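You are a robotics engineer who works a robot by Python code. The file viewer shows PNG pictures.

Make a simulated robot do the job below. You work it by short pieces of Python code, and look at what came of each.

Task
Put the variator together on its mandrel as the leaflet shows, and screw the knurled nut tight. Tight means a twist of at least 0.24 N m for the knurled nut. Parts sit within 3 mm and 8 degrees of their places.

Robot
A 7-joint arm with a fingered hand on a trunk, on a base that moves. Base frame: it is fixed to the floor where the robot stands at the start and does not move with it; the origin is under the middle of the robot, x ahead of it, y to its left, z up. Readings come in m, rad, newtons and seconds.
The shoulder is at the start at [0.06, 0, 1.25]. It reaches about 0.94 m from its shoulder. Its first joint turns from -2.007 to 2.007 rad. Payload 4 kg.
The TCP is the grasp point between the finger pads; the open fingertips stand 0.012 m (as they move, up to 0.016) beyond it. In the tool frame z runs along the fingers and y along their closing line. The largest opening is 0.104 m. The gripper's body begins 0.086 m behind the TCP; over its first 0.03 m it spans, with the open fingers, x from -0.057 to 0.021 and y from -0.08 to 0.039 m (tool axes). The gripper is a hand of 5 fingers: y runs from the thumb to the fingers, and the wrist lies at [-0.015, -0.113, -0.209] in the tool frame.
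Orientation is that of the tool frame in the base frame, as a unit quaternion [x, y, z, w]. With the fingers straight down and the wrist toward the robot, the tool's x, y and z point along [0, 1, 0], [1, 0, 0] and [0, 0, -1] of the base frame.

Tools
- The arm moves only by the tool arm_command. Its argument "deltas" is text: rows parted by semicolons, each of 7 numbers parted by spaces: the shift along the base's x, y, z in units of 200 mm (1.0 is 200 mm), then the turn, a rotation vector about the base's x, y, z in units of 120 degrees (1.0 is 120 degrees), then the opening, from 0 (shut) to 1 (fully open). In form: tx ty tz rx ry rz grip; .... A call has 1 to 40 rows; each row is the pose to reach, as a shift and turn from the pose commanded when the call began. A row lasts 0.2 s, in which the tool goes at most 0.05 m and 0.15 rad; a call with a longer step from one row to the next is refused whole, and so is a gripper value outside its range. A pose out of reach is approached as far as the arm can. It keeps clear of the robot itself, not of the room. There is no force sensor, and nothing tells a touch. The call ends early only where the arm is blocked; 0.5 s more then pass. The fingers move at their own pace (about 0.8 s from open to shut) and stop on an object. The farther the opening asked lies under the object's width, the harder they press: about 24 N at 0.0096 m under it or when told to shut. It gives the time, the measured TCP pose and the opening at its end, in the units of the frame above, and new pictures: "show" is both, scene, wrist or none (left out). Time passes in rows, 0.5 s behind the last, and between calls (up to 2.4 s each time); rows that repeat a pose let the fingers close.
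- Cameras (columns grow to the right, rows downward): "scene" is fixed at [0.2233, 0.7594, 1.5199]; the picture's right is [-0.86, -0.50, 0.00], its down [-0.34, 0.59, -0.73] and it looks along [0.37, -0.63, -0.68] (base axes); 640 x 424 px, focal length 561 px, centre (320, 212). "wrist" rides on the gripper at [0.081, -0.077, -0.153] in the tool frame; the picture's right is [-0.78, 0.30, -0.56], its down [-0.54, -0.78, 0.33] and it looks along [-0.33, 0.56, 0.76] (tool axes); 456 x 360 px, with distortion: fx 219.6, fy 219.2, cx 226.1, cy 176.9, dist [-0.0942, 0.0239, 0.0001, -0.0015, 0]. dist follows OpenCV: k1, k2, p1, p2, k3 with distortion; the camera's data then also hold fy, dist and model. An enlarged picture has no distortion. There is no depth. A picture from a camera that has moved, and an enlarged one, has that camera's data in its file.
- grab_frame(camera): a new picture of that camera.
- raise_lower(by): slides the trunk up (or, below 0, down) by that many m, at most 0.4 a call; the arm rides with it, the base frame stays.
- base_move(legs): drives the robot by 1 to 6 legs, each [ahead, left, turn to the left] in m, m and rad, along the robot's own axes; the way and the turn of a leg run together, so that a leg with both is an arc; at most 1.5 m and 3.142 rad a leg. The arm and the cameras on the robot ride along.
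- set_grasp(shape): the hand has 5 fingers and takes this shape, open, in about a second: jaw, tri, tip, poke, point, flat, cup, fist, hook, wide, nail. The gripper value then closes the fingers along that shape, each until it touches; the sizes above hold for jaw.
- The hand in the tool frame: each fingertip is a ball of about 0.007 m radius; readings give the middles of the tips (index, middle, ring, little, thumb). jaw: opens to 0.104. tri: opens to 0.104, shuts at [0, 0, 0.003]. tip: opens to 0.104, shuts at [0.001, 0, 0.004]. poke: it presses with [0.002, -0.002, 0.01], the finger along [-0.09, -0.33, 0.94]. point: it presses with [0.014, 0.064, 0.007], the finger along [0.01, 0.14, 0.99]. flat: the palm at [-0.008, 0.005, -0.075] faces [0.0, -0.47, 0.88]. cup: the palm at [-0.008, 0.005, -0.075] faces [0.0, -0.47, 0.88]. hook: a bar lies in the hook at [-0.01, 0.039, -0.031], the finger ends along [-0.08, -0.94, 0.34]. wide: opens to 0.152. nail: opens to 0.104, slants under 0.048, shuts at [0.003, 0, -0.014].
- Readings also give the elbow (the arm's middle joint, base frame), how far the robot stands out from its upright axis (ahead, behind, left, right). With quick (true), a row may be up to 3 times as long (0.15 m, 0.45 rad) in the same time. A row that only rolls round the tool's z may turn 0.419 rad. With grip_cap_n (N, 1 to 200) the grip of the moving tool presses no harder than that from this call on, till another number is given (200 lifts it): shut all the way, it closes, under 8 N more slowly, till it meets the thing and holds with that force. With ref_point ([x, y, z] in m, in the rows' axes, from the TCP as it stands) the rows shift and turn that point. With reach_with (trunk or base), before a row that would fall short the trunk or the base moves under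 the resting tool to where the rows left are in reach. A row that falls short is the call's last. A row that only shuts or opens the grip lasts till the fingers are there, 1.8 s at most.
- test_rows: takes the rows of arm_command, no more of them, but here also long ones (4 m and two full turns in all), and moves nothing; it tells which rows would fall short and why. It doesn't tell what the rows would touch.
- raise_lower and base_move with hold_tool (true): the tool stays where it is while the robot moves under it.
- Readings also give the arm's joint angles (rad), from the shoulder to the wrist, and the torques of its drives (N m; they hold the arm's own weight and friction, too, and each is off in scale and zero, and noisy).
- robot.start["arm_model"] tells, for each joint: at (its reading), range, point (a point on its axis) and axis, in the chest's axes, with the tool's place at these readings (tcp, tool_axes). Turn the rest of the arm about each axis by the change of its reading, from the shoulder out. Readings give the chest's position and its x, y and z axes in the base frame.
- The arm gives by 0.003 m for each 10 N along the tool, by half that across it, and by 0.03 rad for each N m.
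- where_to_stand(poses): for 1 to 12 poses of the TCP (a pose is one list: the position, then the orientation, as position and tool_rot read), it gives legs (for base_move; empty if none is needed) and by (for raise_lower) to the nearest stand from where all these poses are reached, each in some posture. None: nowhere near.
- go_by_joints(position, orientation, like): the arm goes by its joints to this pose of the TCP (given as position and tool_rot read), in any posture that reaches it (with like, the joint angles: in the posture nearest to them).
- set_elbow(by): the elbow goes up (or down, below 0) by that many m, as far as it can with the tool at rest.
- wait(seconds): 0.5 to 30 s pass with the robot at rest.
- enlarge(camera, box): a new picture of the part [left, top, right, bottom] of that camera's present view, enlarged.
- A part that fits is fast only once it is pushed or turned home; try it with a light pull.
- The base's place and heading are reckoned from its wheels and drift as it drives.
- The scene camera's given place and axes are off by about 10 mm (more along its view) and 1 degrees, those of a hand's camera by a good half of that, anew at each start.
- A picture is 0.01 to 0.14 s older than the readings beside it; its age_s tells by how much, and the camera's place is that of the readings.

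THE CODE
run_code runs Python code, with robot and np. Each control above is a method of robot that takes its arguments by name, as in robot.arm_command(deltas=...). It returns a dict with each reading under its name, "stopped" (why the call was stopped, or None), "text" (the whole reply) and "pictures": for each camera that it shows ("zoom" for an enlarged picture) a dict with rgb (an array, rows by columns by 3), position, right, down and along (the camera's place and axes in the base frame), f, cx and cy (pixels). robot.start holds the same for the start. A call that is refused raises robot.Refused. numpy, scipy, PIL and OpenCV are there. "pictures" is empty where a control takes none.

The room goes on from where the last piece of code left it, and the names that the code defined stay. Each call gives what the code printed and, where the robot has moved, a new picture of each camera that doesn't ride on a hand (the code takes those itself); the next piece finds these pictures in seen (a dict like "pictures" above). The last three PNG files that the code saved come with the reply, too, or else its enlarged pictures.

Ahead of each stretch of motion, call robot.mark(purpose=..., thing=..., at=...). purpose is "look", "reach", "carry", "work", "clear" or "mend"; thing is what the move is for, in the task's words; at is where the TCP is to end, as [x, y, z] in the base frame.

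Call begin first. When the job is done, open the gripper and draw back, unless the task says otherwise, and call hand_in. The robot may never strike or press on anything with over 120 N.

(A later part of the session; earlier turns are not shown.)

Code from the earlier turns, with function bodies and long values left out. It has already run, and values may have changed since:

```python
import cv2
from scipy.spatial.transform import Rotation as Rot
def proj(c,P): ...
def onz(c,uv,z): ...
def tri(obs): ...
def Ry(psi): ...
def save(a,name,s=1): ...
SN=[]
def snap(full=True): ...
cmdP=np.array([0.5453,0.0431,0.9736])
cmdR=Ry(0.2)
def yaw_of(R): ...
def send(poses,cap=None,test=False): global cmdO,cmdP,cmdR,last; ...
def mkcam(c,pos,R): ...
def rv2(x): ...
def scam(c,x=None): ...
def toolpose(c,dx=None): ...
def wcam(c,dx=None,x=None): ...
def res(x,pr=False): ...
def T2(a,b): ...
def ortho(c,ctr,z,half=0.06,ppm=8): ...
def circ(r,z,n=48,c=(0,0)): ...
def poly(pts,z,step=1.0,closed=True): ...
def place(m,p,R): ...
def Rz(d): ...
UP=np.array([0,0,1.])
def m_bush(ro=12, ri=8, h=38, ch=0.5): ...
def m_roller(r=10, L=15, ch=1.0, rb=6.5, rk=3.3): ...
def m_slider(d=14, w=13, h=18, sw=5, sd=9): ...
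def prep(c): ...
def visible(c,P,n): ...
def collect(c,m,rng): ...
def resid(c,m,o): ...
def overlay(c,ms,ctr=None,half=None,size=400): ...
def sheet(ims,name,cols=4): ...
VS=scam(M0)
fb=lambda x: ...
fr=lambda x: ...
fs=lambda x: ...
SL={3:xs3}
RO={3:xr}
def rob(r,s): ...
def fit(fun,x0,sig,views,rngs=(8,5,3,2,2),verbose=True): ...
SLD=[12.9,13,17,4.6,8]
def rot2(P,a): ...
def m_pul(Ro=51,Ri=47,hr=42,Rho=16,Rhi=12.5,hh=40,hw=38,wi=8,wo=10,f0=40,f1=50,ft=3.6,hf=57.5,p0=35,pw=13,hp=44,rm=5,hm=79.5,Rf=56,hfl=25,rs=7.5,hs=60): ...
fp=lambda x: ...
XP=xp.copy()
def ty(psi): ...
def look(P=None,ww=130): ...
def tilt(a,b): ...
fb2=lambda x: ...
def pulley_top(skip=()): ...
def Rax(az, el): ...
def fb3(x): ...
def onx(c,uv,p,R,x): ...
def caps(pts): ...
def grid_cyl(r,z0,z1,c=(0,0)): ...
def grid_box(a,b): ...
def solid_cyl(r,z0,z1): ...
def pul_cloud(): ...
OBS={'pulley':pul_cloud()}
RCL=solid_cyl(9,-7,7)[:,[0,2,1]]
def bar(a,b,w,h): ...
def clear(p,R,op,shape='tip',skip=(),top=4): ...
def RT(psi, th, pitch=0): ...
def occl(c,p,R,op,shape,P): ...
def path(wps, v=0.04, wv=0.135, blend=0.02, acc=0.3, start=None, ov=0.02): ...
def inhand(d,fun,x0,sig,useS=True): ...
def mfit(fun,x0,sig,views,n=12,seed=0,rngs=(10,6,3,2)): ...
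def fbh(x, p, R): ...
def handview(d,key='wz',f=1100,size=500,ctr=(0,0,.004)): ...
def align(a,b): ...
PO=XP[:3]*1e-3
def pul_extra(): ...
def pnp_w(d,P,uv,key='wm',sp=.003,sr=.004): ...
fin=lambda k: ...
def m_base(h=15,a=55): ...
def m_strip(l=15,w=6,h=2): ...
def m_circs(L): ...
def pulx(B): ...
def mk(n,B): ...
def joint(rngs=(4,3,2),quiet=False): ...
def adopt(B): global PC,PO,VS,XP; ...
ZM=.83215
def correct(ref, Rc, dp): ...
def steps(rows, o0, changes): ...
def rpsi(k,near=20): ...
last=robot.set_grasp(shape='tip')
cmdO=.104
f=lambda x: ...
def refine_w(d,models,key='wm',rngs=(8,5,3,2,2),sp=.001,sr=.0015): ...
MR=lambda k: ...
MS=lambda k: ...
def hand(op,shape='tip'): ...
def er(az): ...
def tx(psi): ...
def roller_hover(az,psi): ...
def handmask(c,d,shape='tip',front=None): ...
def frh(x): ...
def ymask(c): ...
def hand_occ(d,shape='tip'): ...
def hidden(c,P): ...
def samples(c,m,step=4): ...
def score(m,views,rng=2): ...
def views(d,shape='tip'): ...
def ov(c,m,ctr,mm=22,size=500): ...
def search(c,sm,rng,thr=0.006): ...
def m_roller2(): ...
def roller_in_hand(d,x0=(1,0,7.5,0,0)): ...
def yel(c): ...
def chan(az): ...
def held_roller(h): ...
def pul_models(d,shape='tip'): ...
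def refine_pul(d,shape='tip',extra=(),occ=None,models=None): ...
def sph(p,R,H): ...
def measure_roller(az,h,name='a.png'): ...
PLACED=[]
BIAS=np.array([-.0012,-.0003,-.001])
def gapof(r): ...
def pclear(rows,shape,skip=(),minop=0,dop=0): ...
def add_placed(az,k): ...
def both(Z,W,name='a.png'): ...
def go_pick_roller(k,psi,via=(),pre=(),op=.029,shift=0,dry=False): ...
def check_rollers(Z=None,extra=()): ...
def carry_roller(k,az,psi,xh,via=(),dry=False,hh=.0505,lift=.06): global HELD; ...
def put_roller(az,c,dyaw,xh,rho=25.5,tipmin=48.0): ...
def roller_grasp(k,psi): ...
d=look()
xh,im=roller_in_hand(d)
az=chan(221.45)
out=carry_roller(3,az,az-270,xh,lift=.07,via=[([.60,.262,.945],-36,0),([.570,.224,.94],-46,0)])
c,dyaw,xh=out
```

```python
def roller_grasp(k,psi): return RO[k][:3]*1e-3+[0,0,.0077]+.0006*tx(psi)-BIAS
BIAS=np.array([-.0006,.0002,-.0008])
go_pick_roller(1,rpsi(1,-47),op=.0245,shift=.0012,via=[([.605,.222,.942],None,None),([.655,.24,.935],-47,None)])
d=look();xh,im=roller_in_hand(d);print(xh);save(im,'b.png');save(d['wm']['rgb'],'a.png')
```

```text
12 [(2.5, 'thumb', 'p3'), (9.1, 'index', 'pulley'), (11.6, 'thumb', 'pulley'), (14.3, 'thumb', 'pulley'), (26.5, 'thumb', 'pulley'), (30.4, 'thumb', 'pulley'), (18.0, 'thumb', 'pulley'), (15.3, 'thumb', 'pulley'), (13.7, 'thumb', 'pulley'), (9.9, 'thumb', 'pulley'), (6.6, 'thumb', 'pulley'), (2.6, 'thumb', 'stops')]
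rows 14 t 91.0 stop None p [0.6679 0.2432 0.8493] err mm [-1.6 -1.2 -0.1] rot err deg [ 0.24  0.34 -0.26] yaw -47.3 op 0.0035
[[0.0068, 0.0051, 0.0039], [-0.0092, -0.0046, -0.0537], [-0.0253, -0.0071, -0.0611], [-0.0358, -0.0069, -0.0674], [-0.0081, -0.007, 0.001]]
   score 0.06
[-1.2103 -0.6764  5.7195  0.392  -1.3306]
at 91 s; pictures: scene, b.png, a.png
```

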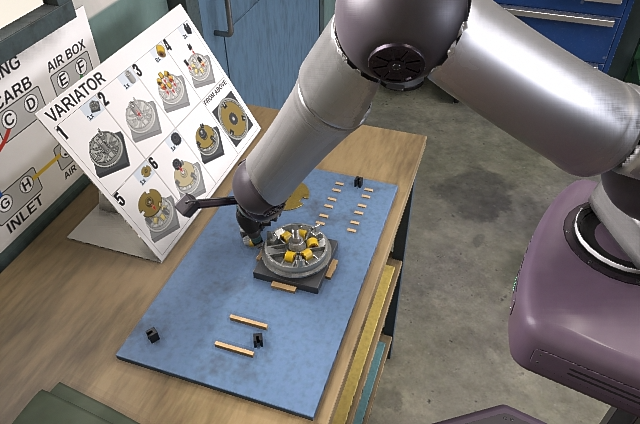

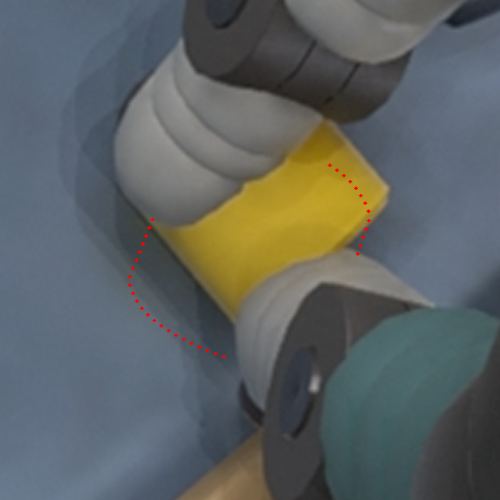

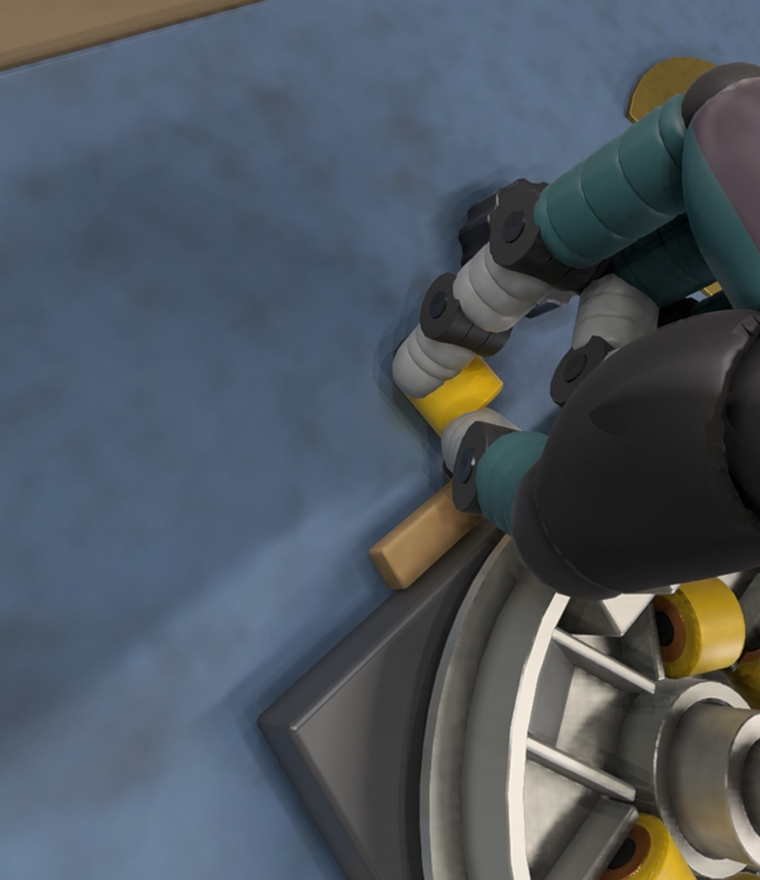

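```python
robot.mark(purpose='mend',thing='variator roller',at=cmdP.tolist())
send([(cmdP,cmdR,.010),(cmdP,cmdR,.017),(cmdP,cmdR,.0245)],cap=6);print(last['fingertips'],gapof(last))
d=look();both(d['sz'],d['wz'])
```

```text
rows 3 t 92.7 stop None p [0.668  0.2435 0.8495] err mm [-1.5 -0.9  0.1] rot err deg [ 0.24  0.34 -0.26] yaw -47.3 op 0.0232
[[0.0, 0.0197, 0.0048], [-0.0093, -0.0041, -0.0477], [-0.0247, -0.0065, -0.0564], [-0.0361, -0.0077, -0.0623], [0.0017, -0.0199, 0.0035]] 0.025599999999999998
at 93 s; pictures: scene, a.png
```

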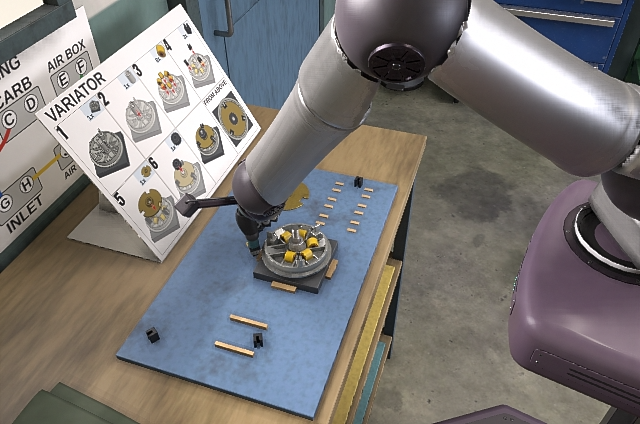

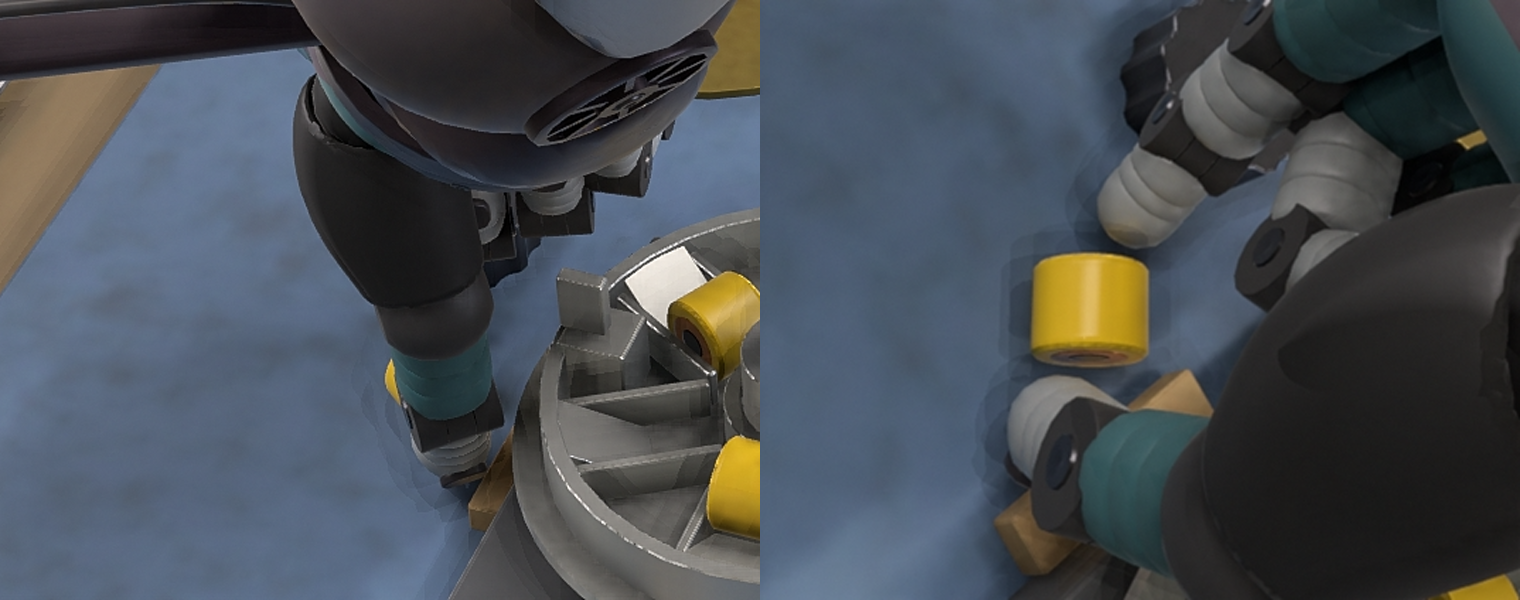

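```python
refine_pul(d)
vs=[yel(c) for c in views(d)]
f=lambda x:place(m_roller2(),x[:3]*1e-3,Rz(x[3]))
x=mfit(f,RO[1]+[0,0,0,15],[1.5,1.5,.1,6],vs[1:],n=8);print(x,RO[1],(x[:3]*1e-3-d['p'])@d['R']*1e3)
save(ov(vs[1],f(x),x[:3]*1e-3),'a.png')
psi=x[3]-90
for sh in(0,.001):
    p=x[:3]*1e-3+[0,0,.007]+sh*ty(psi);print(clear(p,Ry(psi),.024,'tip',['r1'],3))
```

```text
dx mm [-0.09 -0.06 -0.49] deg [ 0.01 -0.01 -0.  ] res [0.26] tcp [0.6689 0.2435 0.8471] tcp-cmd mm [-0.58 -0.91 -2.3 ] rot [-0.01  0.34 -0.23]
   score 0.78
[669.1693 244.6625 840.8383  64.9434] [667.5956 245.0528 840.8855  42.9714] [ 1.0521 -0.6483  6.244 ]
[(-5.2, 'thumb', 'pulley'), (-1.9, 'thumb', 'stops'), (5.0, 'index', 'mat')]
[(-4.5, 'thumb', 'pulley'), (-1.8, 'thumb', 'stops'), (5.0, 'index', 'mat')]
at 93 s; pictures: a.png
```

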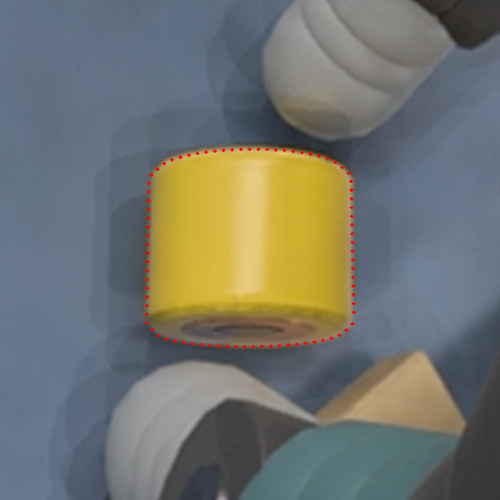

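```python
RO[1]=x.copy();OBS['r1']=rot2(RCL,x[3])+x[:3]
for gap in(.019,.022):
  for dps in(0,-4):
    for th in(0,15,25):
        for pi in(0,-8):
            R=RT(psi+dps,th,pi);p=x[:3]*1e-3+[0,0,.0038]-R[:,2]*.0033+.001*ty(psi)
            print(gap,dps,th,pi,(R[:,2]@ty(psi)).round(2),clear(p,R,gap,'tip',['r1'],3))
```

```text
0.019 0 0 0 0.0 [(-3.0, 'thumb', 'pulley'), (-1.3, 'thumb', 'stops'), (5.1, 'index', 'mat')]
0.019 0 0 -8 0.14 [(-6.5, 'thumb', 'pulley'), (-3.3, 'thumb', 'stops'), (3.3, 'thumb', 'mat')]
0.019 0 15 0 -0.0 [(-1.3, 'thumb', 'stops'), (-0.0, 'thumb', 'pulley'), (4.8, 'index', 'mat')]
0.019 0 15 -8 0.14 [(-3.4, 'thumb', 'pulley'), (-3.4, 'thumb', 'stops'), (3.4, 'thumb', 'mat')]
0.019 0 25 0 -0.0 [(-1.3, 'thumb', 'stops'), (2.0, 'thumb', 'pulley'), (4.7, 'index', 'mat')]
0.019 0 25 -8 0.14 [(-3.4, 'thumb', 'stops'), (-1.3, 'thumb', 'pulley'), (3.5, 'thumb', 'mat')]
0.019 -4 0 0 0.0 [(-1.9, 'thumb', 'pulley'), (-0.9, 'thumb', 'stops'), (5.1, 'index', 'mat')]
0.019 -4 0 -8 0.14 [(-5.0, 'thumb', 'pulley'), (-2.7, 'thumb', 'stops'), (3.3, 'thumb', 'mat')]
0.019 -4 15 0 -0.02 [(-0.9, 'thumb', 'stops'), (1.5, 'thumb', 'pulley'), (4.8, 'index', 'mat')]
0.019 -4 15 -8 0.12 [(-2.9, 'thumb', 'stops'), (-1.6, 'thumb', 'pulley'), (3.4, 'thumb', 'mat')]
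0.019 -4 25 0 -0.03 [(-0.9, 'thumb', 'stops'), (3.8, 'thumb', 'pulley'), (4.7, 'index', 'mat')]
0.019 -4 25 -8 0.11 [(-3.0, 'thumb', 'stops'), (0.7, 'thumb', 'pulley'), (3.5, 'thumb', 'mat')]
0.022 0 0 0 0.0 [(-3.9, 'thumb', 'pulley'), (-1.6, 'thumb', 'stops'), (5.1, 'index', 'mat')]
0.022 0 0 -8 0.14 [(-7.4, 'thumb', 'pulley'), (-4.0, 'thumb', 'stops'), (3.1, 'thumb', 'mat')]
0.022 0 15 0 -0.0 [(-1.6, 'thumb', 'stops'), (-0.9, 'thumb', 'pulley'), (4.8, 'index', 'mat')]
0.022 0 15 -8 0.14 [(-4.3, 'thumb', 'pulley'), (-4.0, 'thumb', 'stops'), (3.2, 'thumb', 'mat')]
0.022 0 25 0 -0.0 [(-1.6, 'thumb', 'stops'), (1.2, 'thumb', 'pulley'), (4.7, 'index', 'mat')]
0.022 0 25 -8 0.14 [(-4.0, 'thumb', 'stops'), (-2.2, 'thumb', 'pulley'), (3.3, 'thumb', 'mat')]
0.022 -4 0 0 0.0 [(-2.7, 'thumb', 'pulley'), (-1.4, 'thumb', 'stops'), (5.1, 'index', 'mat')]
0.022 -4 0 -8 0.14 [(-5.8, 'thumb', 'pulley'), (-3.5, 'thumb', 'stops'), (3.1, 'thumb', 'mat')]
0.022 -4 15 0 -0.02 [(-1.4, 'thumb', 'stops'), (0.7, 'thumb', 'pulley'), (4.8, 'index', 'mat')]
0.022 -4 15 -8 0.12 [(-3.7, 'thumb', 'stops'), (-2.4, 'thumb', 'pulley'), (3.2, 'thumb', 'mat')]
0.022 -4 25 0 -0.03 [(-1.4, 'thumb', 'stops'), (3.1, 'thumb', 'pulley'), (4.7, 'index', 'mat')]
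0.022 -4 25 -8 0.11 [(-3.7, 'thumb', 'stops'), (-0.0, 'thumb', 'pulley'), (3.3, 'thumb', 'mat')]
at 93 s; pictures: none, as the robot has not moved
```

```python
R=RT(psi-3.5,20,2.5);b=d['p']-cmdP
g=x[:3]*1e-3+[0,0,.004]-R[:,2]*.0033+.0005*ty(psi)-np.array([-.0006,-.0007,-.0015])
print(clear(g+b,R,.021,'tip',['r1'],3))
rows=steps(path([(g,R,None)],acc=.4),.0245,{1:.020})
robot.mark(purpose='mend',thing='variator roller',at=g.tolist())
send(rows+[(g,R,.020),(g,R,0)],cap=6);print(last['fingertips'])
d=look();xh,im=roller_in_hand(d,(1.4,0,7,0,0));print(xh);save(im,'b.png');both(d['sz'],d['wz'])
```

```text
[(-1.2, 'thumb', 'stops'), (2.4, 'thumb', 'pulley'), (3.4, 'index', 'mat')]
rows 8 t 95.8 stop None p [0.6707 0.2465 0.8497] err mm [-0.2  0.4  0.3] rot err deg [0.23 0.11 0.01] yaw -29.4 op 0.0074
[[0.0008, 0.0105, 0.0047], [-0.0085, -0.0024, -0.0537], [-0.0252, -0.0067, -0.062], [-0.0361, -0.008, -0.067], [-0.0011, -0.014, 0.0026]]
   score 0.77
[ 0.1111 -0.6442  8.5732 -1.4687 -1.7241]
at 96 s; pictures: scene, b.png, a.png
```

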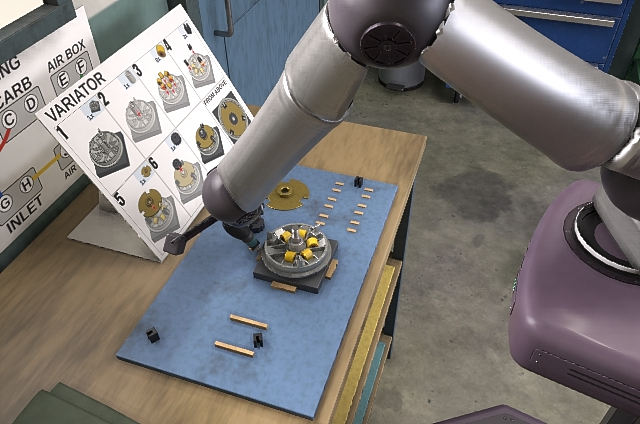

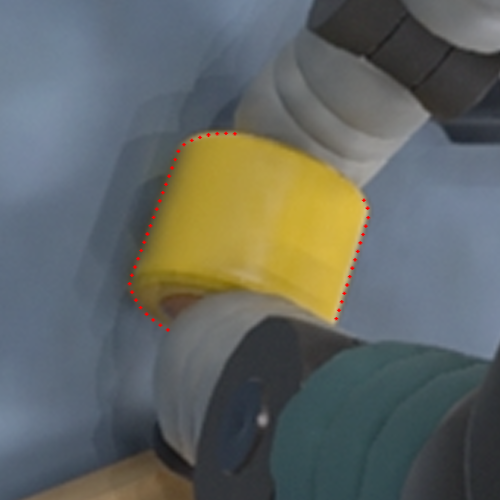

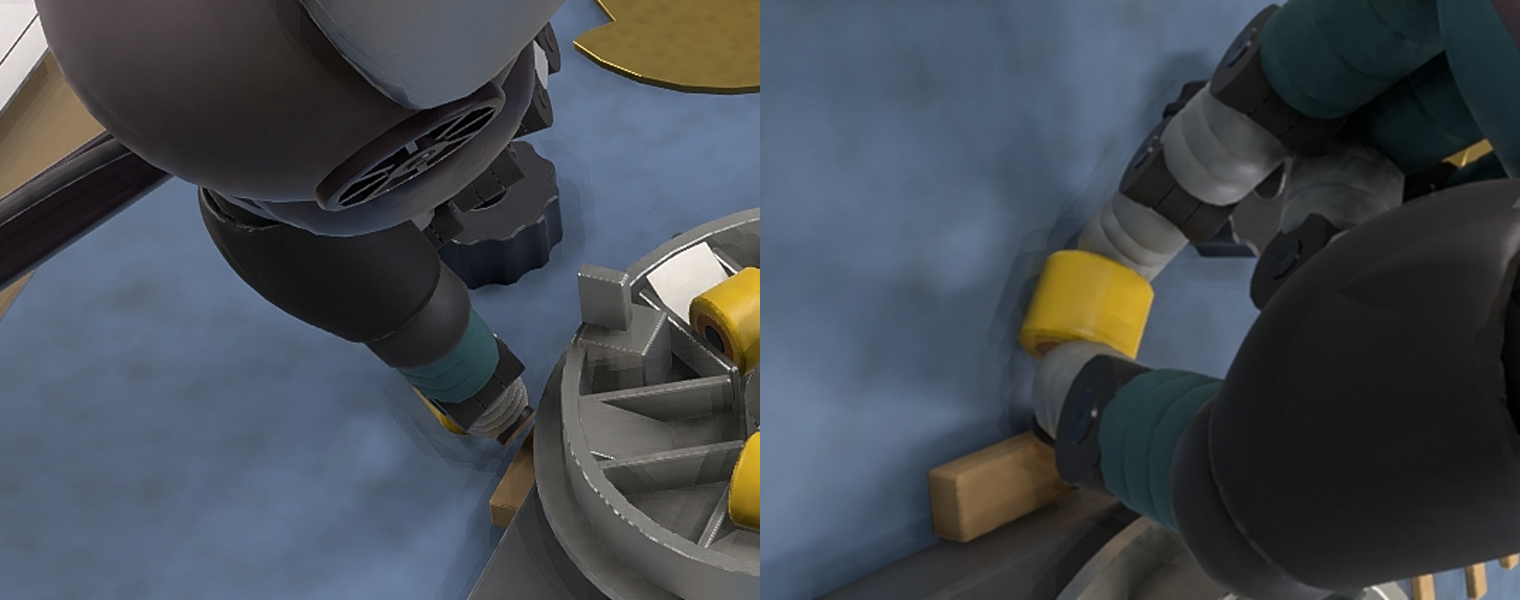

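```python
az=chan(41.45);h=xh[:3];psi=az-90-1.2
t=PO+er(az)*.0256+[0,0,.0505]-Ry(psi)@h*1e-3-BIAS
HELD=held_roller(h);OBS.pop('r1',None)
rows=path([(cmdP+[.002,0,.016],None,0,.008),(cmdP+[.002,.003,.062],RT(-36,10),0,.02),(t+[0,0,.03],psi,0),(t,psi,0,.011)],v=.025,blend=.022,acc=.3)
cl=[clear(p,R,.01,'tip',[],1)[0] for p,R,o in rows];print(len(rows),cl);HELD=None
if min(cl[:-1])[0]>2.5:
    robot.mark(purpose='carry',thing='variator roller',at=(t-[0,0,.006]).tolist())
    send(rows);print(last['fingertips'])
    out=measure_roller(az,h)
```

```text
11 [(5.1, 'held', 'mat'), (10.6, 'thumb', 'pulley'), (14.3, 'thumb', 'pulley'), (18.4, 'thumb', 'pulley'), (19.9, 'thumb', 'pulley'), (11.2, 'held', 'pulley'), (12.0, 'held', 'pulley'), (14.6, 'held', 'pulley'), (10.0, 'held', 'pulley'), (4.7, 'index', 'pulley'), (2.5, 'index', 'pulley')]
rows 11 t 98.4 stop None p [0.606  0.2533 0.8923] err mm [-1.5  0.9  0.3] rot err deg [-0.04  0.11 -0.12] yaw -49.9 op 0.0079
[[0.0008, 0.0105, 0.0047], [-0.0076, -0.0011, -0.0595], [-0.0254, -0.0047, -0.0662], [-0.0371, -0.0054, -0.0715], [-0.0011, -0.014, 0.0026]]
dx mm [ 0.07 -0.02  0.06] deg [0.   0.01 0.  ] res [0.54] tcp [0.6073 0.2519 0.8914] tcp-cmd mm [-0.2  -0.52 -0.56] rot [-0.11  0.11  0.11]
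   score 0.73
in hand [ 0.83 -1.34  7.56 -1.24 -0.6 ] radial 26.14 tang -0.12 h 51.75 yaw err 0.2 tilt 0.6
at 98 s; pictures: scene, a.png
```

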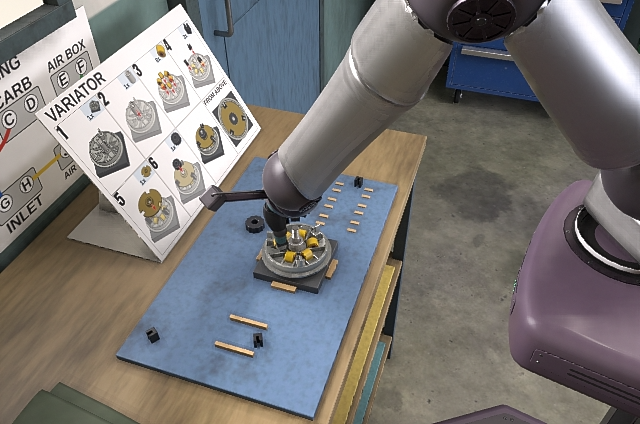

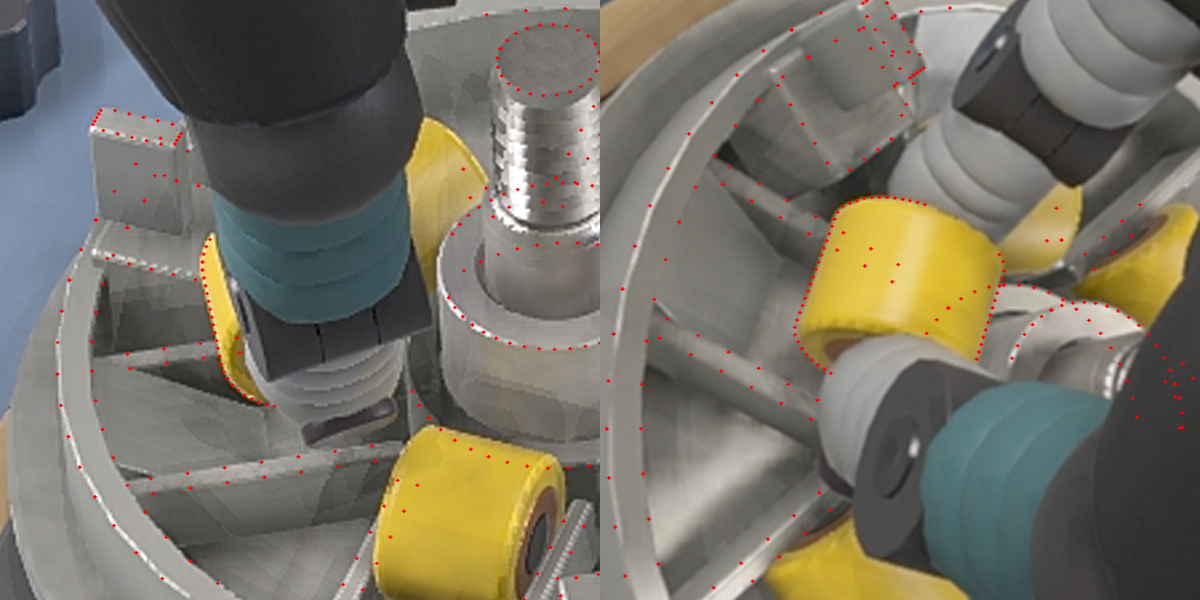

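```python
put_roller(az,*out,rho=25.8);add_placed(az,1)
def m_plate(R=45.5,t=3,nw=14.5,nr=34.5,rb=13,hb=12,rh=7.6):
    cs=[(circ(rb,hb),UP),(circ(rh,hb),UP)];a0=np.arcsin(nw/2/R)
    for k in range(3):
        a=np.linspace(a0+.04,2*np.pi/3-a0-.04,24);cs.append((rot2(np.c_[R*np.cos(a),R*np.sin(a),np.full(24,t)],120*k),UP))
        for c in poly([(R*np.cos(a0),-nw/2),(nr,-nw/2),(nr,nw/2),(R*np.cos(a0),nw/2)],t,7,False):cs.append((rot2(c,120*k),UP))
    return dict(hull=None,curves=cs)
fpl=lambda x:place(m_plate(*x[4:]),x[:3]*1e-3,Rz(x[3]))
V0=wcam(SN[0]['wm'],SN[0]['dx']);V4=wcam(SN[4]['wm'],SN[4]['dx'])
pc=tri([(VS,(1050,270)),(V0,(545,401)),(V4,np.array([970,1085])/1.5)]);print(pc)
for uv in[(1031,221),(1078,221),(944,317),(967,340),(1156,315),(1133,338)]:
    v=onz(VS,uv,ZM+.003)[0]-pc[0];print(np.linalg.norm(v[:2])*1e3,np.degrees(np.arctan2(v[1],v[0])))
```

```text
release height 45.14142111100578 0.0169
rows 5 t 100.3 stop None p [0.6062 0.2529 0.8839] err mm [-0.9  0.7 -1.4] rot err deg [-0.04  0.11  0.01] yaw -49.9 op 0.0176
[[0.0013, 0.0145, 0.0038], [-0.0076, -0.0011, -0.0595], [-0.0254, -0.0047, -0.0662], [-0.0371, -0.0054, -0.0715], [-0.0004, -0.0175, 0.0018]] 0.018000000000000002
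(array([0.6981, 0.0998, 0.8431]), [np.float64(0.0001838608468107042), np.float64(0.00012518975432092077), np.float64(0.0003000729583832239)])
35.19566277947734 -46.693884559545076
34.88828427798488 -71.65890554583619
35.24082391452987 51.45471930281237
34.45139766641363 73.71053076152216
35.502885421885736 -170.21878016170845
35.138537421373904 168.85058979027718
at 100 s; pictures: scene, a.png
```

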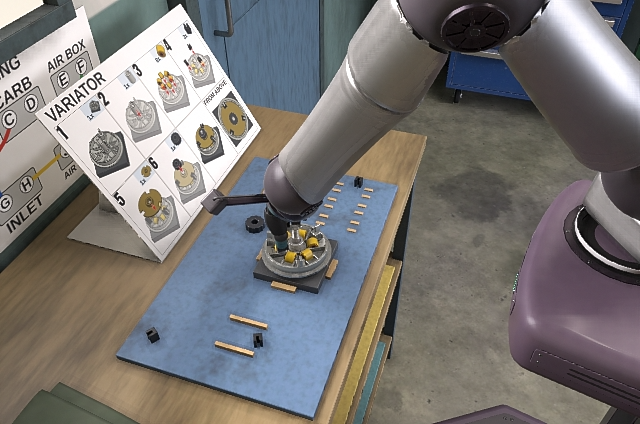

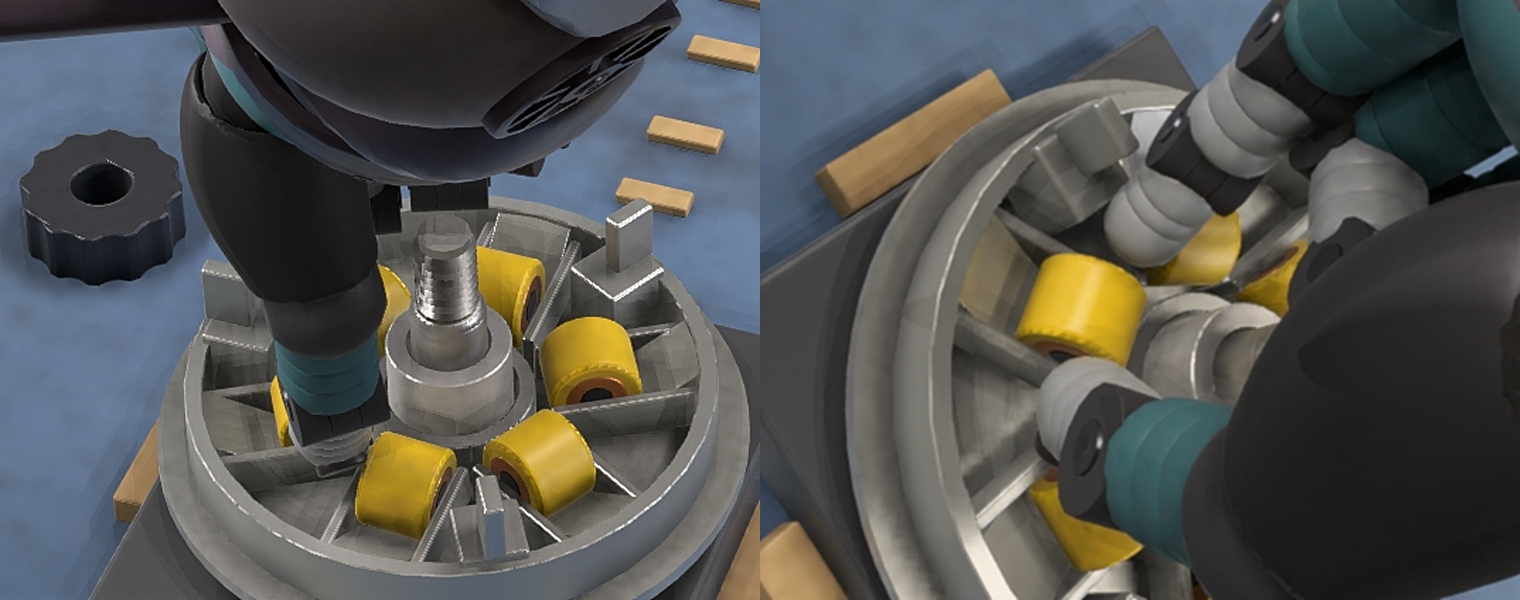

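```python
XPL=fit(fpl,[698.1,99.8,832.15,60.9,45.5,3,14.5,34.3,13,11.5,7.6],[1,1,0,2,1,.5,1,1,1,1,1],[VS,V0,V4],rngs=(6,4,3,2));print(XPL)
sheet([overlay(c,fpl(XPL),size=600) for c in(VS,V0,V4)],'a.png',3)
OBS['plate']=np.r_[solid_cyl(46,0,3),solid_cyl(13.5,0,12)]+XPL[:3]
for k in(1,2,3):
    psi=SL[k][3]-90;print(k,SL[k],psi,clear(SL[k][:3]*1e-3+[0,0,.0155],Ry(psi),.026,'tip',['s%d'%k],3))
```

```text
res [(231, 0.26), (231, 0.25), (232, 0.26)]
[698.234   99.8135 832.15    61.2397  45.7732   2.0705  14.4382  34.0907  13.8788  10.2301   7.5707]
1 [590.3082   7.6366 832.1569  97.8567] 7.856726656814288 [(4.5, 'thumb', 'stripn0'), (4.8, 'index', 'mat'), (5.3, 'thumb', 'mat')]
2 [551.4017 399.9253 832.0437 127.2276] 37.2276065215469 [(2.5, 'index', 'bar2'), (4.7, 'index', 'mat'), (5.2, 'thumb', 'mat')]
3 [689.5057 469.2252 832.2223  68.9922] -21.007822234327676 [(4.9, 'index', 'mat'), (5.4, 'thumb', 'mat'), (34.6, 'middle', 'mat')]
at 100 s; pictures: a.png
```

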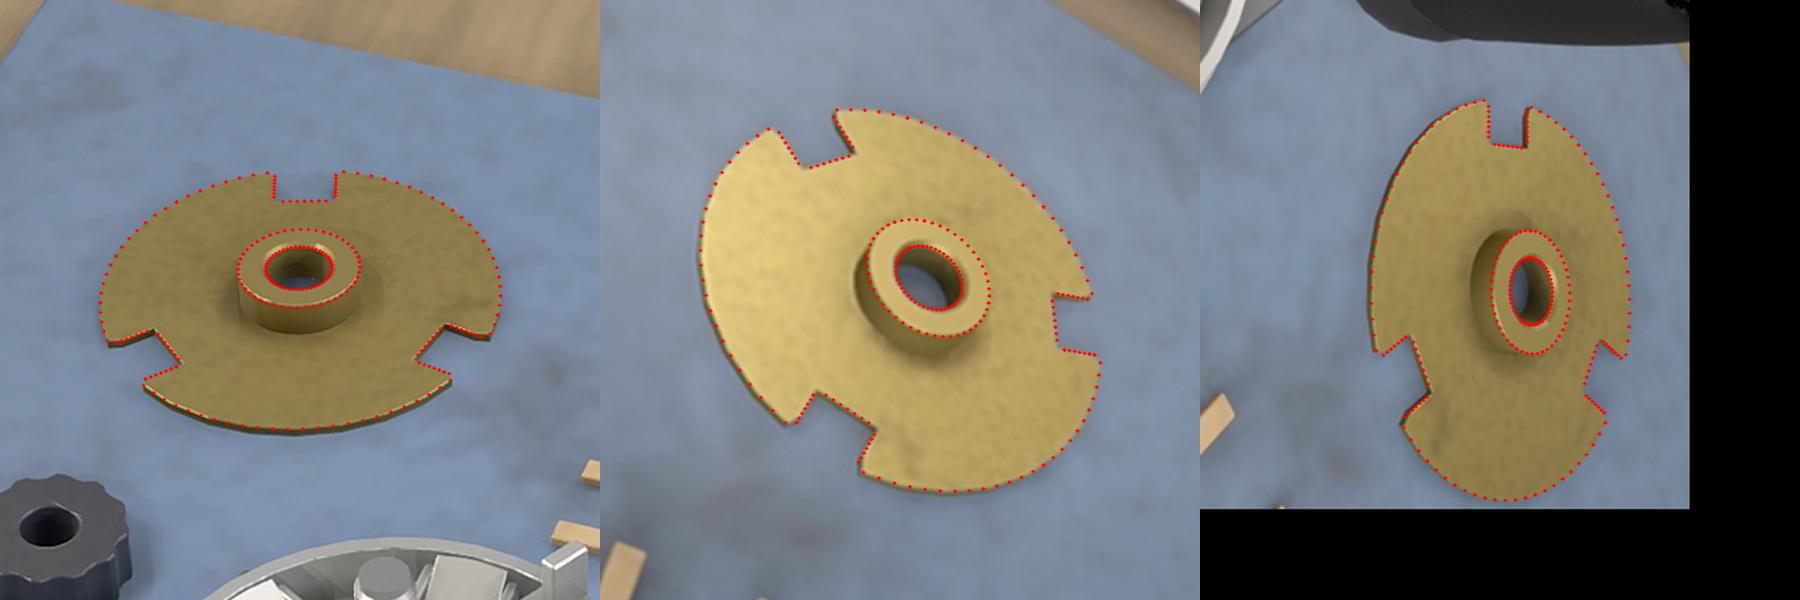

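```python
def dark(c):
    c=dict(c);a=cv2.GaussianBlur(c['rgb'].astype(np.float32)/255,(0,0),.7)
    c['_f']=np.log(a+.06)*.25;c['thr']=.008;c.pop('mask',None);return c
def fsh(x,p,R): # slider in the tool frame: middle of its top (mm), turns about tool z, x, y; the slot opens to tool +x when x[3]=0
    Rs=R@rv2(np.radians([x[4],x[5],0]))@Rz(x[3])@np.diag([1,-1,-1.])
    return place(m_slider(*SLD),p+R@x[:3]*1e-3-Rs[:,2]*.017,Rs),p+R@x[:3]*1e-3-Rs[:,2]*.017,Rs
def slider_in_hand(d,yaw0=0):
    p,R=toolpose(d['w'],d.get('dx'));T=d['st']['tips']*1e3;ym=(T[0,1]+T[4,1])/2+.3
    f=lambda x:fsh(x,p,R)[0];c=dark(views(d)[1])
    x=mfit(f,[0.5,ym,-1.5,yaw0,0,0],[1.2,.25,1.2,2,1.5,1.5],[c],n=10,rngs=(8,5,3,2))
    return x,ov(c,f(x),p+R@[0,0,.006])
def go_pick_slider(k,psi,via=(),op=.026,shift=0,dry=False,up=.04):
    g=SL[k][:3]*1e-3+[0,0,.0152]-.0004*tx(psi)+shift*ty(psi)-BIAS
    rows=path([(cmdP+[0,0,up],None,None,.015)]+list(via)+[(g+[0,0,.055],psi,None),(g,psi,None,.012)],v=.038,blend=.022,acc=.35)
    i=next(i for i,r in enumerate(rows) if r[0][2]>cmdP[2]+.02)
    rows=steps(rows,cmdO,{i:op})
    cl=[clear(p,R,o+.001,'tip',['s%d'%k],1)[0] for p,R,o in rows];print(len(rows),cl)
    if dry or min(cl[1:-1])[0]<3:print('not sent');return
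    robot.mark(purpose='reach',thing='variator slider',at=g.tolist())
    send(rows+[(g,Ry(psi),op),(g,Ry(psi),0.)],cap=5);print(last['fingertips'])
    d=look();x,im=slider_in_hand(d);print(x);save(im,'b.png');return x
xh=go_pick_slider(1,SL[1][3]-90,via=[([.606,.215,.944],-38,None)],up=.045)
save(check_rollers(),'c.png')
```

```text
16 [(1.6, 'index', 'pulley'), (9.1, 'index', 'pulley'), (17.6, 'thumb', 'pulley'), (15.6, 'thumb', 'pulley'), (20.0, 'thumb', 'pulley'), (38.7, 'thumb', 'pulley'), (45.8, 'thumb', 'pulley'), (71.3, 'thumb', 'pulley'), (72.9, 'index', 'stripf2'), (66.4, 'index', 'stripf1'), (60.2, 'index', 'stripf0'), (46.5, 'thumb', 'stripn0'), (34.6, 'thumb', 'stripn0'), (23.2, 'thumb', 'stripn0'), (11.9, 'thumb', 'stripn0'), (5.2, 'thumb', 'stripn0')]
rows 18 t 105.4 stop None p [0.5901 0.0071 0.847 ] err mm [-0.9  0.1 -1.2] rot err deg [-0.09  0.08 -0.15] yaw 7.7 op 0.0054
[[0.0017, 0.0108, 0.0047], [-0.0085, -0.0044, -0.0529], [-0.0252, -0.0068, -0.0599], [-0.0366, -0.0073, -0.066], [0.0001, -0.012, 0.0023]]
   score 0.78
[ 1.4813  0.2644 -2.8599 -1.1076  1.1577  0.0276]
   score 0.53
channel 341 [26.3 -0.3 38.  -0.4]
   score 0.65
channel 161 [26.  -0.3 38.   0. ]
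   score 0.70
channel 101 [25.1  0.  38.  -0. ]
   score 0.54
channel 281 [26.9  0.6 38.  -0.5]
   score 0.62
channel 221 [26.9 -0.2 37.9 -0. ]
   score 0.60
channel 41 [25.2 -0.4 38.  -0.1]
at 105 s; pictures: scene, b.png, c.png
```

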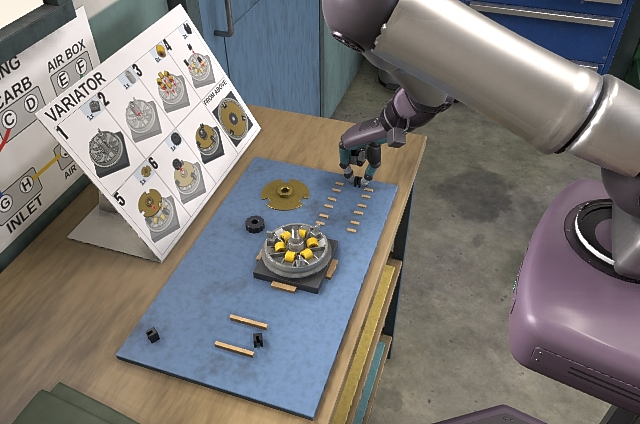

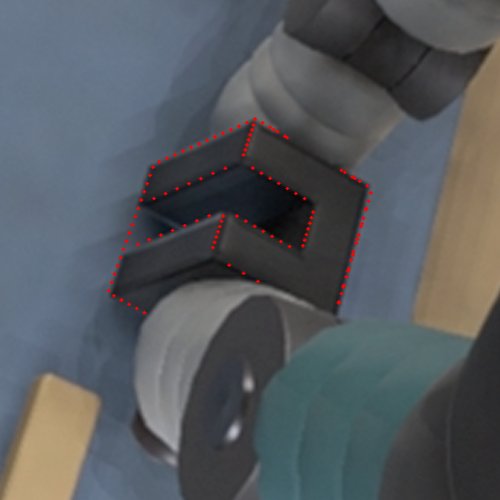

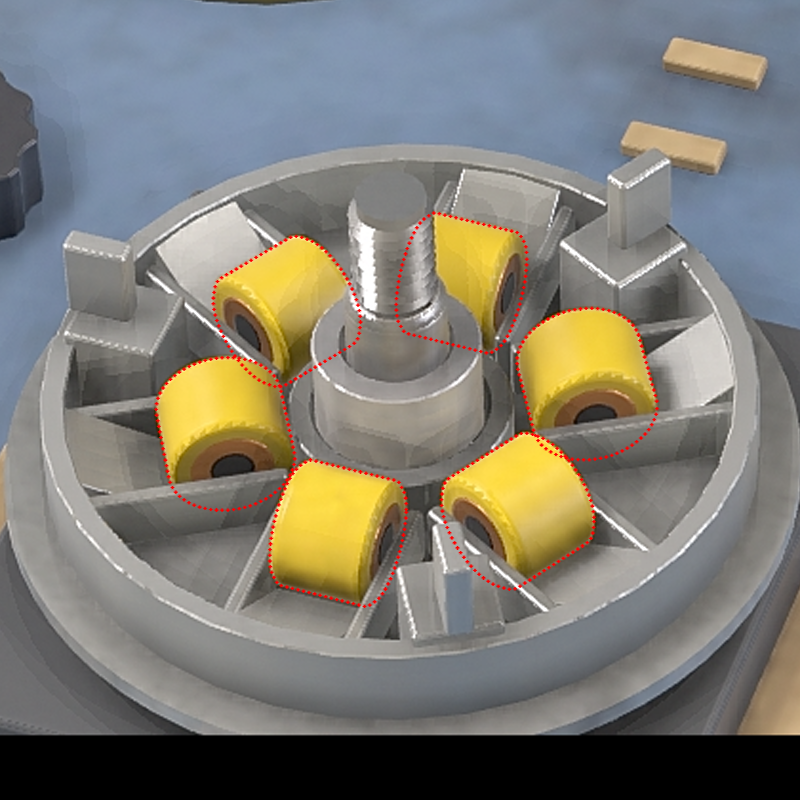

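```python
def samples(c,m,step=4):
    out=[];P3=[]
    if m['hull'] is not None:
        uv=proj(c,m['hull']);hi=cv2.convexHull(uv.astype(np.float32),returnPoints=False)[:,0];H=uv[hi];H3=m['hull'][hi];ctr=H.mean(0);hj=np.roll(hi,-1)
        D=np.roll(H,-1,0)-H;D3=np.roll(H3,-1,0)-H3;L=np.linalg.norm(D,axis=1)+1e-12;S=np.r_[0,np.cumsum(L)]
        for s in np.arange(step/2,S[-1],step):
            i=np.searchsorted(S,s)-1;f=(s-S[i])/L[i];p=H[i]+D[i]*f;n=np.array([D[i,1],-D[i,0]])/L[i]
            if n@(p-ctr)<0:n=-n
            out.append((-1,(hi[i],hj[i],f),p,n));P3.append(H3[i]+D3[i]*f)
    for k,(P,nn) in enumerate(m['curves']):
        if not visible(c,P,nn):continue
        uv=proj(c,P);T=np.gradient(uv,axis=0);T/=np.linalg.norm(T,axis=1,keepdims=True)+1e-12
        for i in range(len(P)): out.append((k,i,uv[i],np.array([T[i,1],-T[i,0]])));P3.append(P[i])
    if c.get('occ') is not None and out:
        h=hidden(c,np.array(P3));out=[o for o,q in zip(out,h) if not q]
    return out
def collect(c,m,rng):
    sm=samples(c,m)
    if not sm: return None
    E,N,ok=search(c,sm,rng);off=np.r_[0,np.cumsum([len(P) for P,_ in m['curves']])]
    K=np.array([s[0] for s in sm]);h=ok&(K<0);q=ok&(K>=0)
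    hv=np.array([s[1] for s,b in zip(sm,h) if b]).reshape(-1,3)
    return dict(hN=N[h],hE=E[h],hi=hv[:,0].astype(int),hj=hv[:,1].astype(int),hf=hv[:,2:3],idx=np.array([off[s[0]]+s[1] for s,b in zip(sm,q) if b],int),cN=N[q],cE=E[q])
def resid(c,m,o):
    out=[np.zeros(0)]
    if len(o['hN']):
        uv=proj(c,m['hull']);out.append(((uv[o['hi']]*(1-o['hf'])+uv[o['hj']]*o['hf']-o['hE'])*o['hN']).sum(1))
    if len(o['idx']): out.append(((proj(c,np.concatenate([P for P,_ in m['curves']])[o['idx']])-o['cE'])*o['cN']).sum(1))
    return np.concatenate(out)
save(check_rollers(),'c.png')
d=SN[-1];xh,im=slider_in_hand(d);print(xh);save(im,'b.png')
```

```text
score 0.58
channel 341 [26.3 -0.3 38.1 -1.6]
   score 0.65
channel 161 [26.  -0.3 38.  -0.4]
   score 0.70
channel 101 [25.1  0.  38.   0.2]
   score 0.53
channel 281 [26.9  0.5 38.   0.2]
   score 0.63
channel 221 [26.9 -0.2 37.9 -0.6]
   score 0.62
channel 41 [25.2 -0.5 38.  -0.5]
   score 0.81
[ 0.9961  0.7801 -2.0225 -2.4568  1.6701  0.8619]
at 105 s; pictures: c.png, b.png
```

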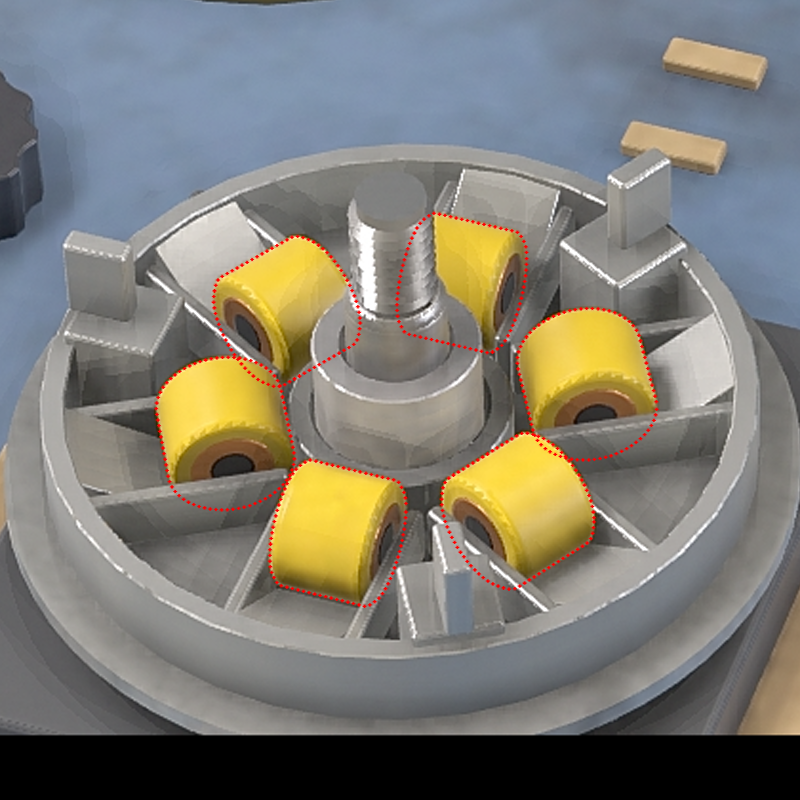

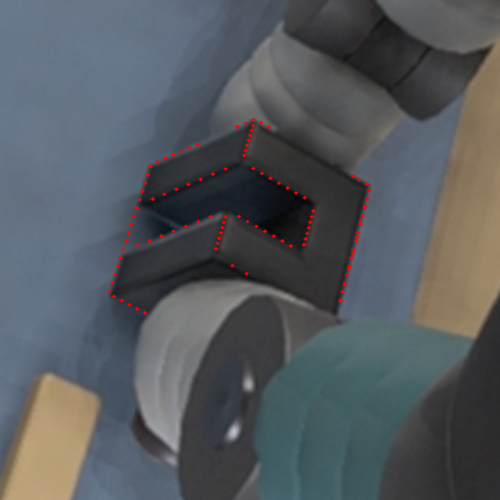

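```python
FINS=[XP[3]+120*k for k in range(3)];SPLACED=[]
def held_slider(h): return np.array([(h[0]+x,h[1]+y,h[2]+z,2.) for x in(-4.5,0,4.5) for y in(-4.5,0,4.5) for z in(2,6,10,15)])
def scene_occ():
    return np.array([[*(PO+er(a)*.026+[0,0,.038]),.0115] for a in PLACED]+[[*(PO+er(a)*.0417+[0,0,z]),.0095] for a in SPLACED for z in(.048,.057)]+[[*(PO+[0,0,z]),r] for z,r in[(.058,.007),(.066,.0058),(.073,.0058)]])
def measure_slider(az,h,name='a.png'):
    d=look(PO+er(az)*.04+[0,0,.062]);p,R=toolpose(d['w'])
    occ=np.r_[scene_occ(),[[*(p+R@(np.array(h[:3])+[0,0,z])*1e-3),.0095] for z in(4,13)]]
    refine_pul(d,occ=occ);p,R=d['p'],d['R'];vs=[dark(c) for c in views(d)];T=d['st']['tips']*1e3
    f=lambda x:fsh(x,p,R)[0]
    x=mfit(f,h,[1,.5,1,2,1.5,1.5],vs,n=10,rngs=(6,4,2,2))
    m,c,Rs=fsh(x,p,R);v=(c-PO)*1e3;E=Rot.from_matrix(Rz(az).T@Rs).as_rotvec()*180/np.pi
    print('in hand',x.round(2),'bottom: radial %.2f tang %.2f h %.2f'%(v@er(az),v@er(az+90),v[2]),'turn about radial, tangent, up',E.round(1))
    sheet([ov(q,[m]+pul_models(d),c+[0,0,.003],24,650) for q in views(d)],name,2)
    return c,Rs,x
def carry_slider(k,az,xh,via=(),dry=False,lift=.075,hh=.0605,flip=False):
    global HELD
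    psi=az-90+xh[3]*.7+(180 if flip and False else 0);R=Ry(psi)
    t=PO+er(az)*.0413+[0,0,hh+.017]-R@xh[:3]*1e-3-BIAS
    HELD=held_slider(xh);OBS.pop('s%d'%k,None)
    rows=path([(cmdP+[0,0,.016],None,0,.008),(cmdP+[0,0,lift],None,0,.025)]+list(via)+[(t+[0,0,.022],R,0),(t,R,0,.010)],v=.034,blend=.022,acc=.3)
    cl=[clear(p,R,.01,'tip',[],1)[0] for p,R,o in rows];print(len(rows),cl);HELD=None
    if dry or min(cl[:-1])[0]<3 or cl[-1][0]<0:print('not sent');return
    robot.mark(purpose='carry',thing='variator slider',at=(t-[0,0,.016]).tolist())
    send(rows);print(last['fingertips'])
    return measure_slider(az,xh)
az=FINS[1];out=carry_slider(1,az,xh,via=[([.553,.215,.938],34,0)])
```

```text
15 [(6.6, 'held', 'mat'), (15.5, 'held', 'mat'), (30.4, 'held', 'mat'), (53.9, 'held', 'stripn0'), (75.4, 'held', 'stripn0'), (78.8, 'held', 'stripn2'), (81.2, 'held', 'stripn3'), (66.9, 'held', 'pulley'), (41.2, 'held', 'pulley'), (32.2, 'held', 'pulley'), (21.4, 'index', 'pulley'), (19.6, 'held', 'pulley'), (20.3, 'held', 'pulley'), (10.2, 'held', 'pulley'), (4.0, 'held', 'pulley')]
rows 15 t 108.9 stop None p [0.5593 0.2669 0.9052] err mm [-1.3  1.2 -3.2] rot err deg [ 0.1   0.21 -0.04] yaw 39.7 op 0.0055
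[[0.0008, 0.0112, 0.0054], [-0.0088, -0.0019, -0.0568], [-0.0249, -0.0051, -0.0639], [-0.0367, -0.0061, -0.0697], [0.0009, -0.0117, 0.0026]]
dx mm [ 0.92 -0.14  1.05] deg [ 0.01 -0.   -0.01] res [0.52] tcp [0.5599 0.2656 0.9072] tcp-cmd mm [-0.71 -0.13 -1.17] rot [-0.11  0.3   0.14]
   score 0.74
in hand [ 1.59  0.41 -2.57 -0.75  3.51 -1.25] bottom: radial 41.42 tang 1.78 h 60.73 turn about radial, tangent, up [ 3.8  1.1 -0.8]
at 109 s; pictures: scene, a.png
```

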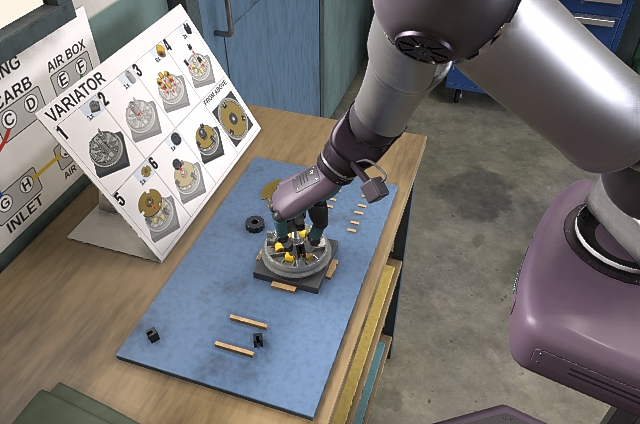

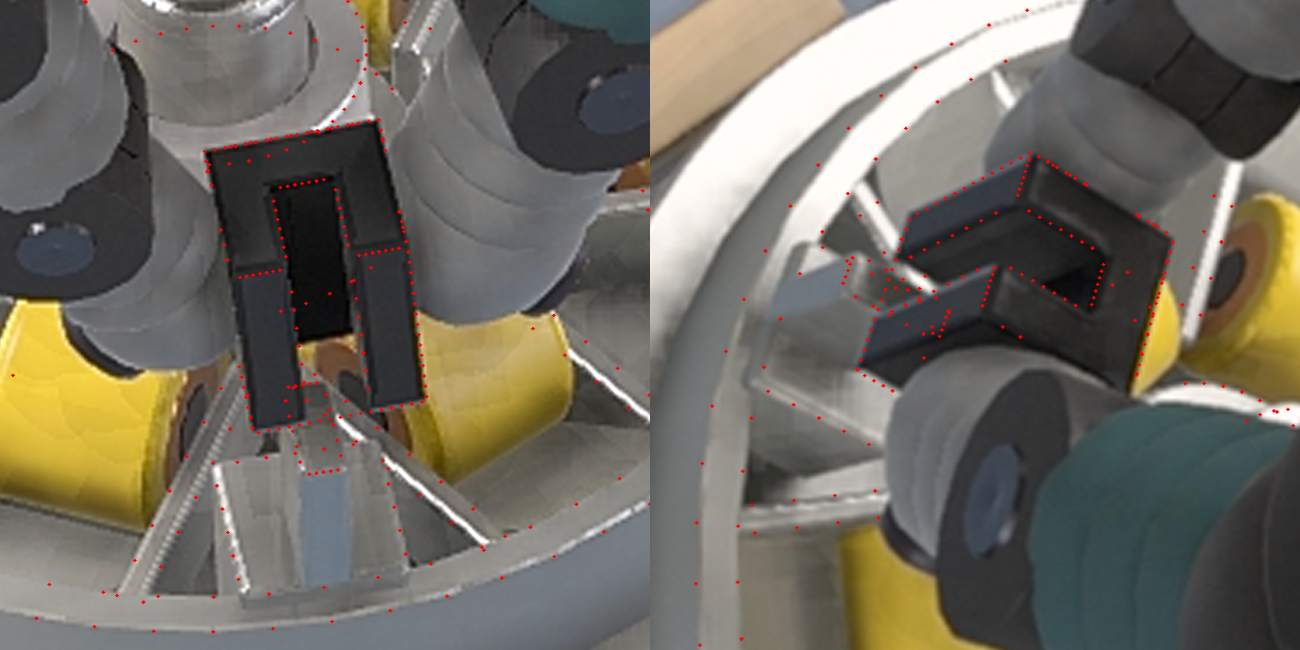

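```python
def fix_slider(az,c,Rs,hh,rho=41.2,gain=1.):
    tgt=PO+er(az)*rho*1e-3+[0,0,hh*1e-3]
    Rc=rv2(Rot.from_matrix(Rz(az)@Rs.T).as_rotvec()*gain)
    return correct(c,Rc,tgt-c)
c,Rs,xh=out
p1,R1=fix_slider(az,c,Rs,58.6)
send(path([(p1,R1,0)],wv=.04,acc=.6))
out=measure_slider(az,xh)
```

```text
rows 4 t 110.1 stop None p [0.5596 0.2676 0.9043] err mm [-1.9  1.8 -2. ] rot err deg [-0.2  -0.06 -0.25] yaw 40.3 op 0.0055
dx mm [-0.12 -1.67  0.96] deg [-0.01 -0.   -0.  ] res [0.49] tcp [0.5608 0.266  0.9054] tcp-cmd mm [-0.72  0.17 -0.83] rot [-0.09  0.1  -0.2 ]
   score 0.74
in hand [ 1.61  0.37 -2.59 -0.72  3.3  -1.14] bottom: radial 41.43 tang -0.19 h 58.98 turn about radial, tangent, up [-0.4  0.  -0.4]
at 110 s; pictures: scene, a.png
```

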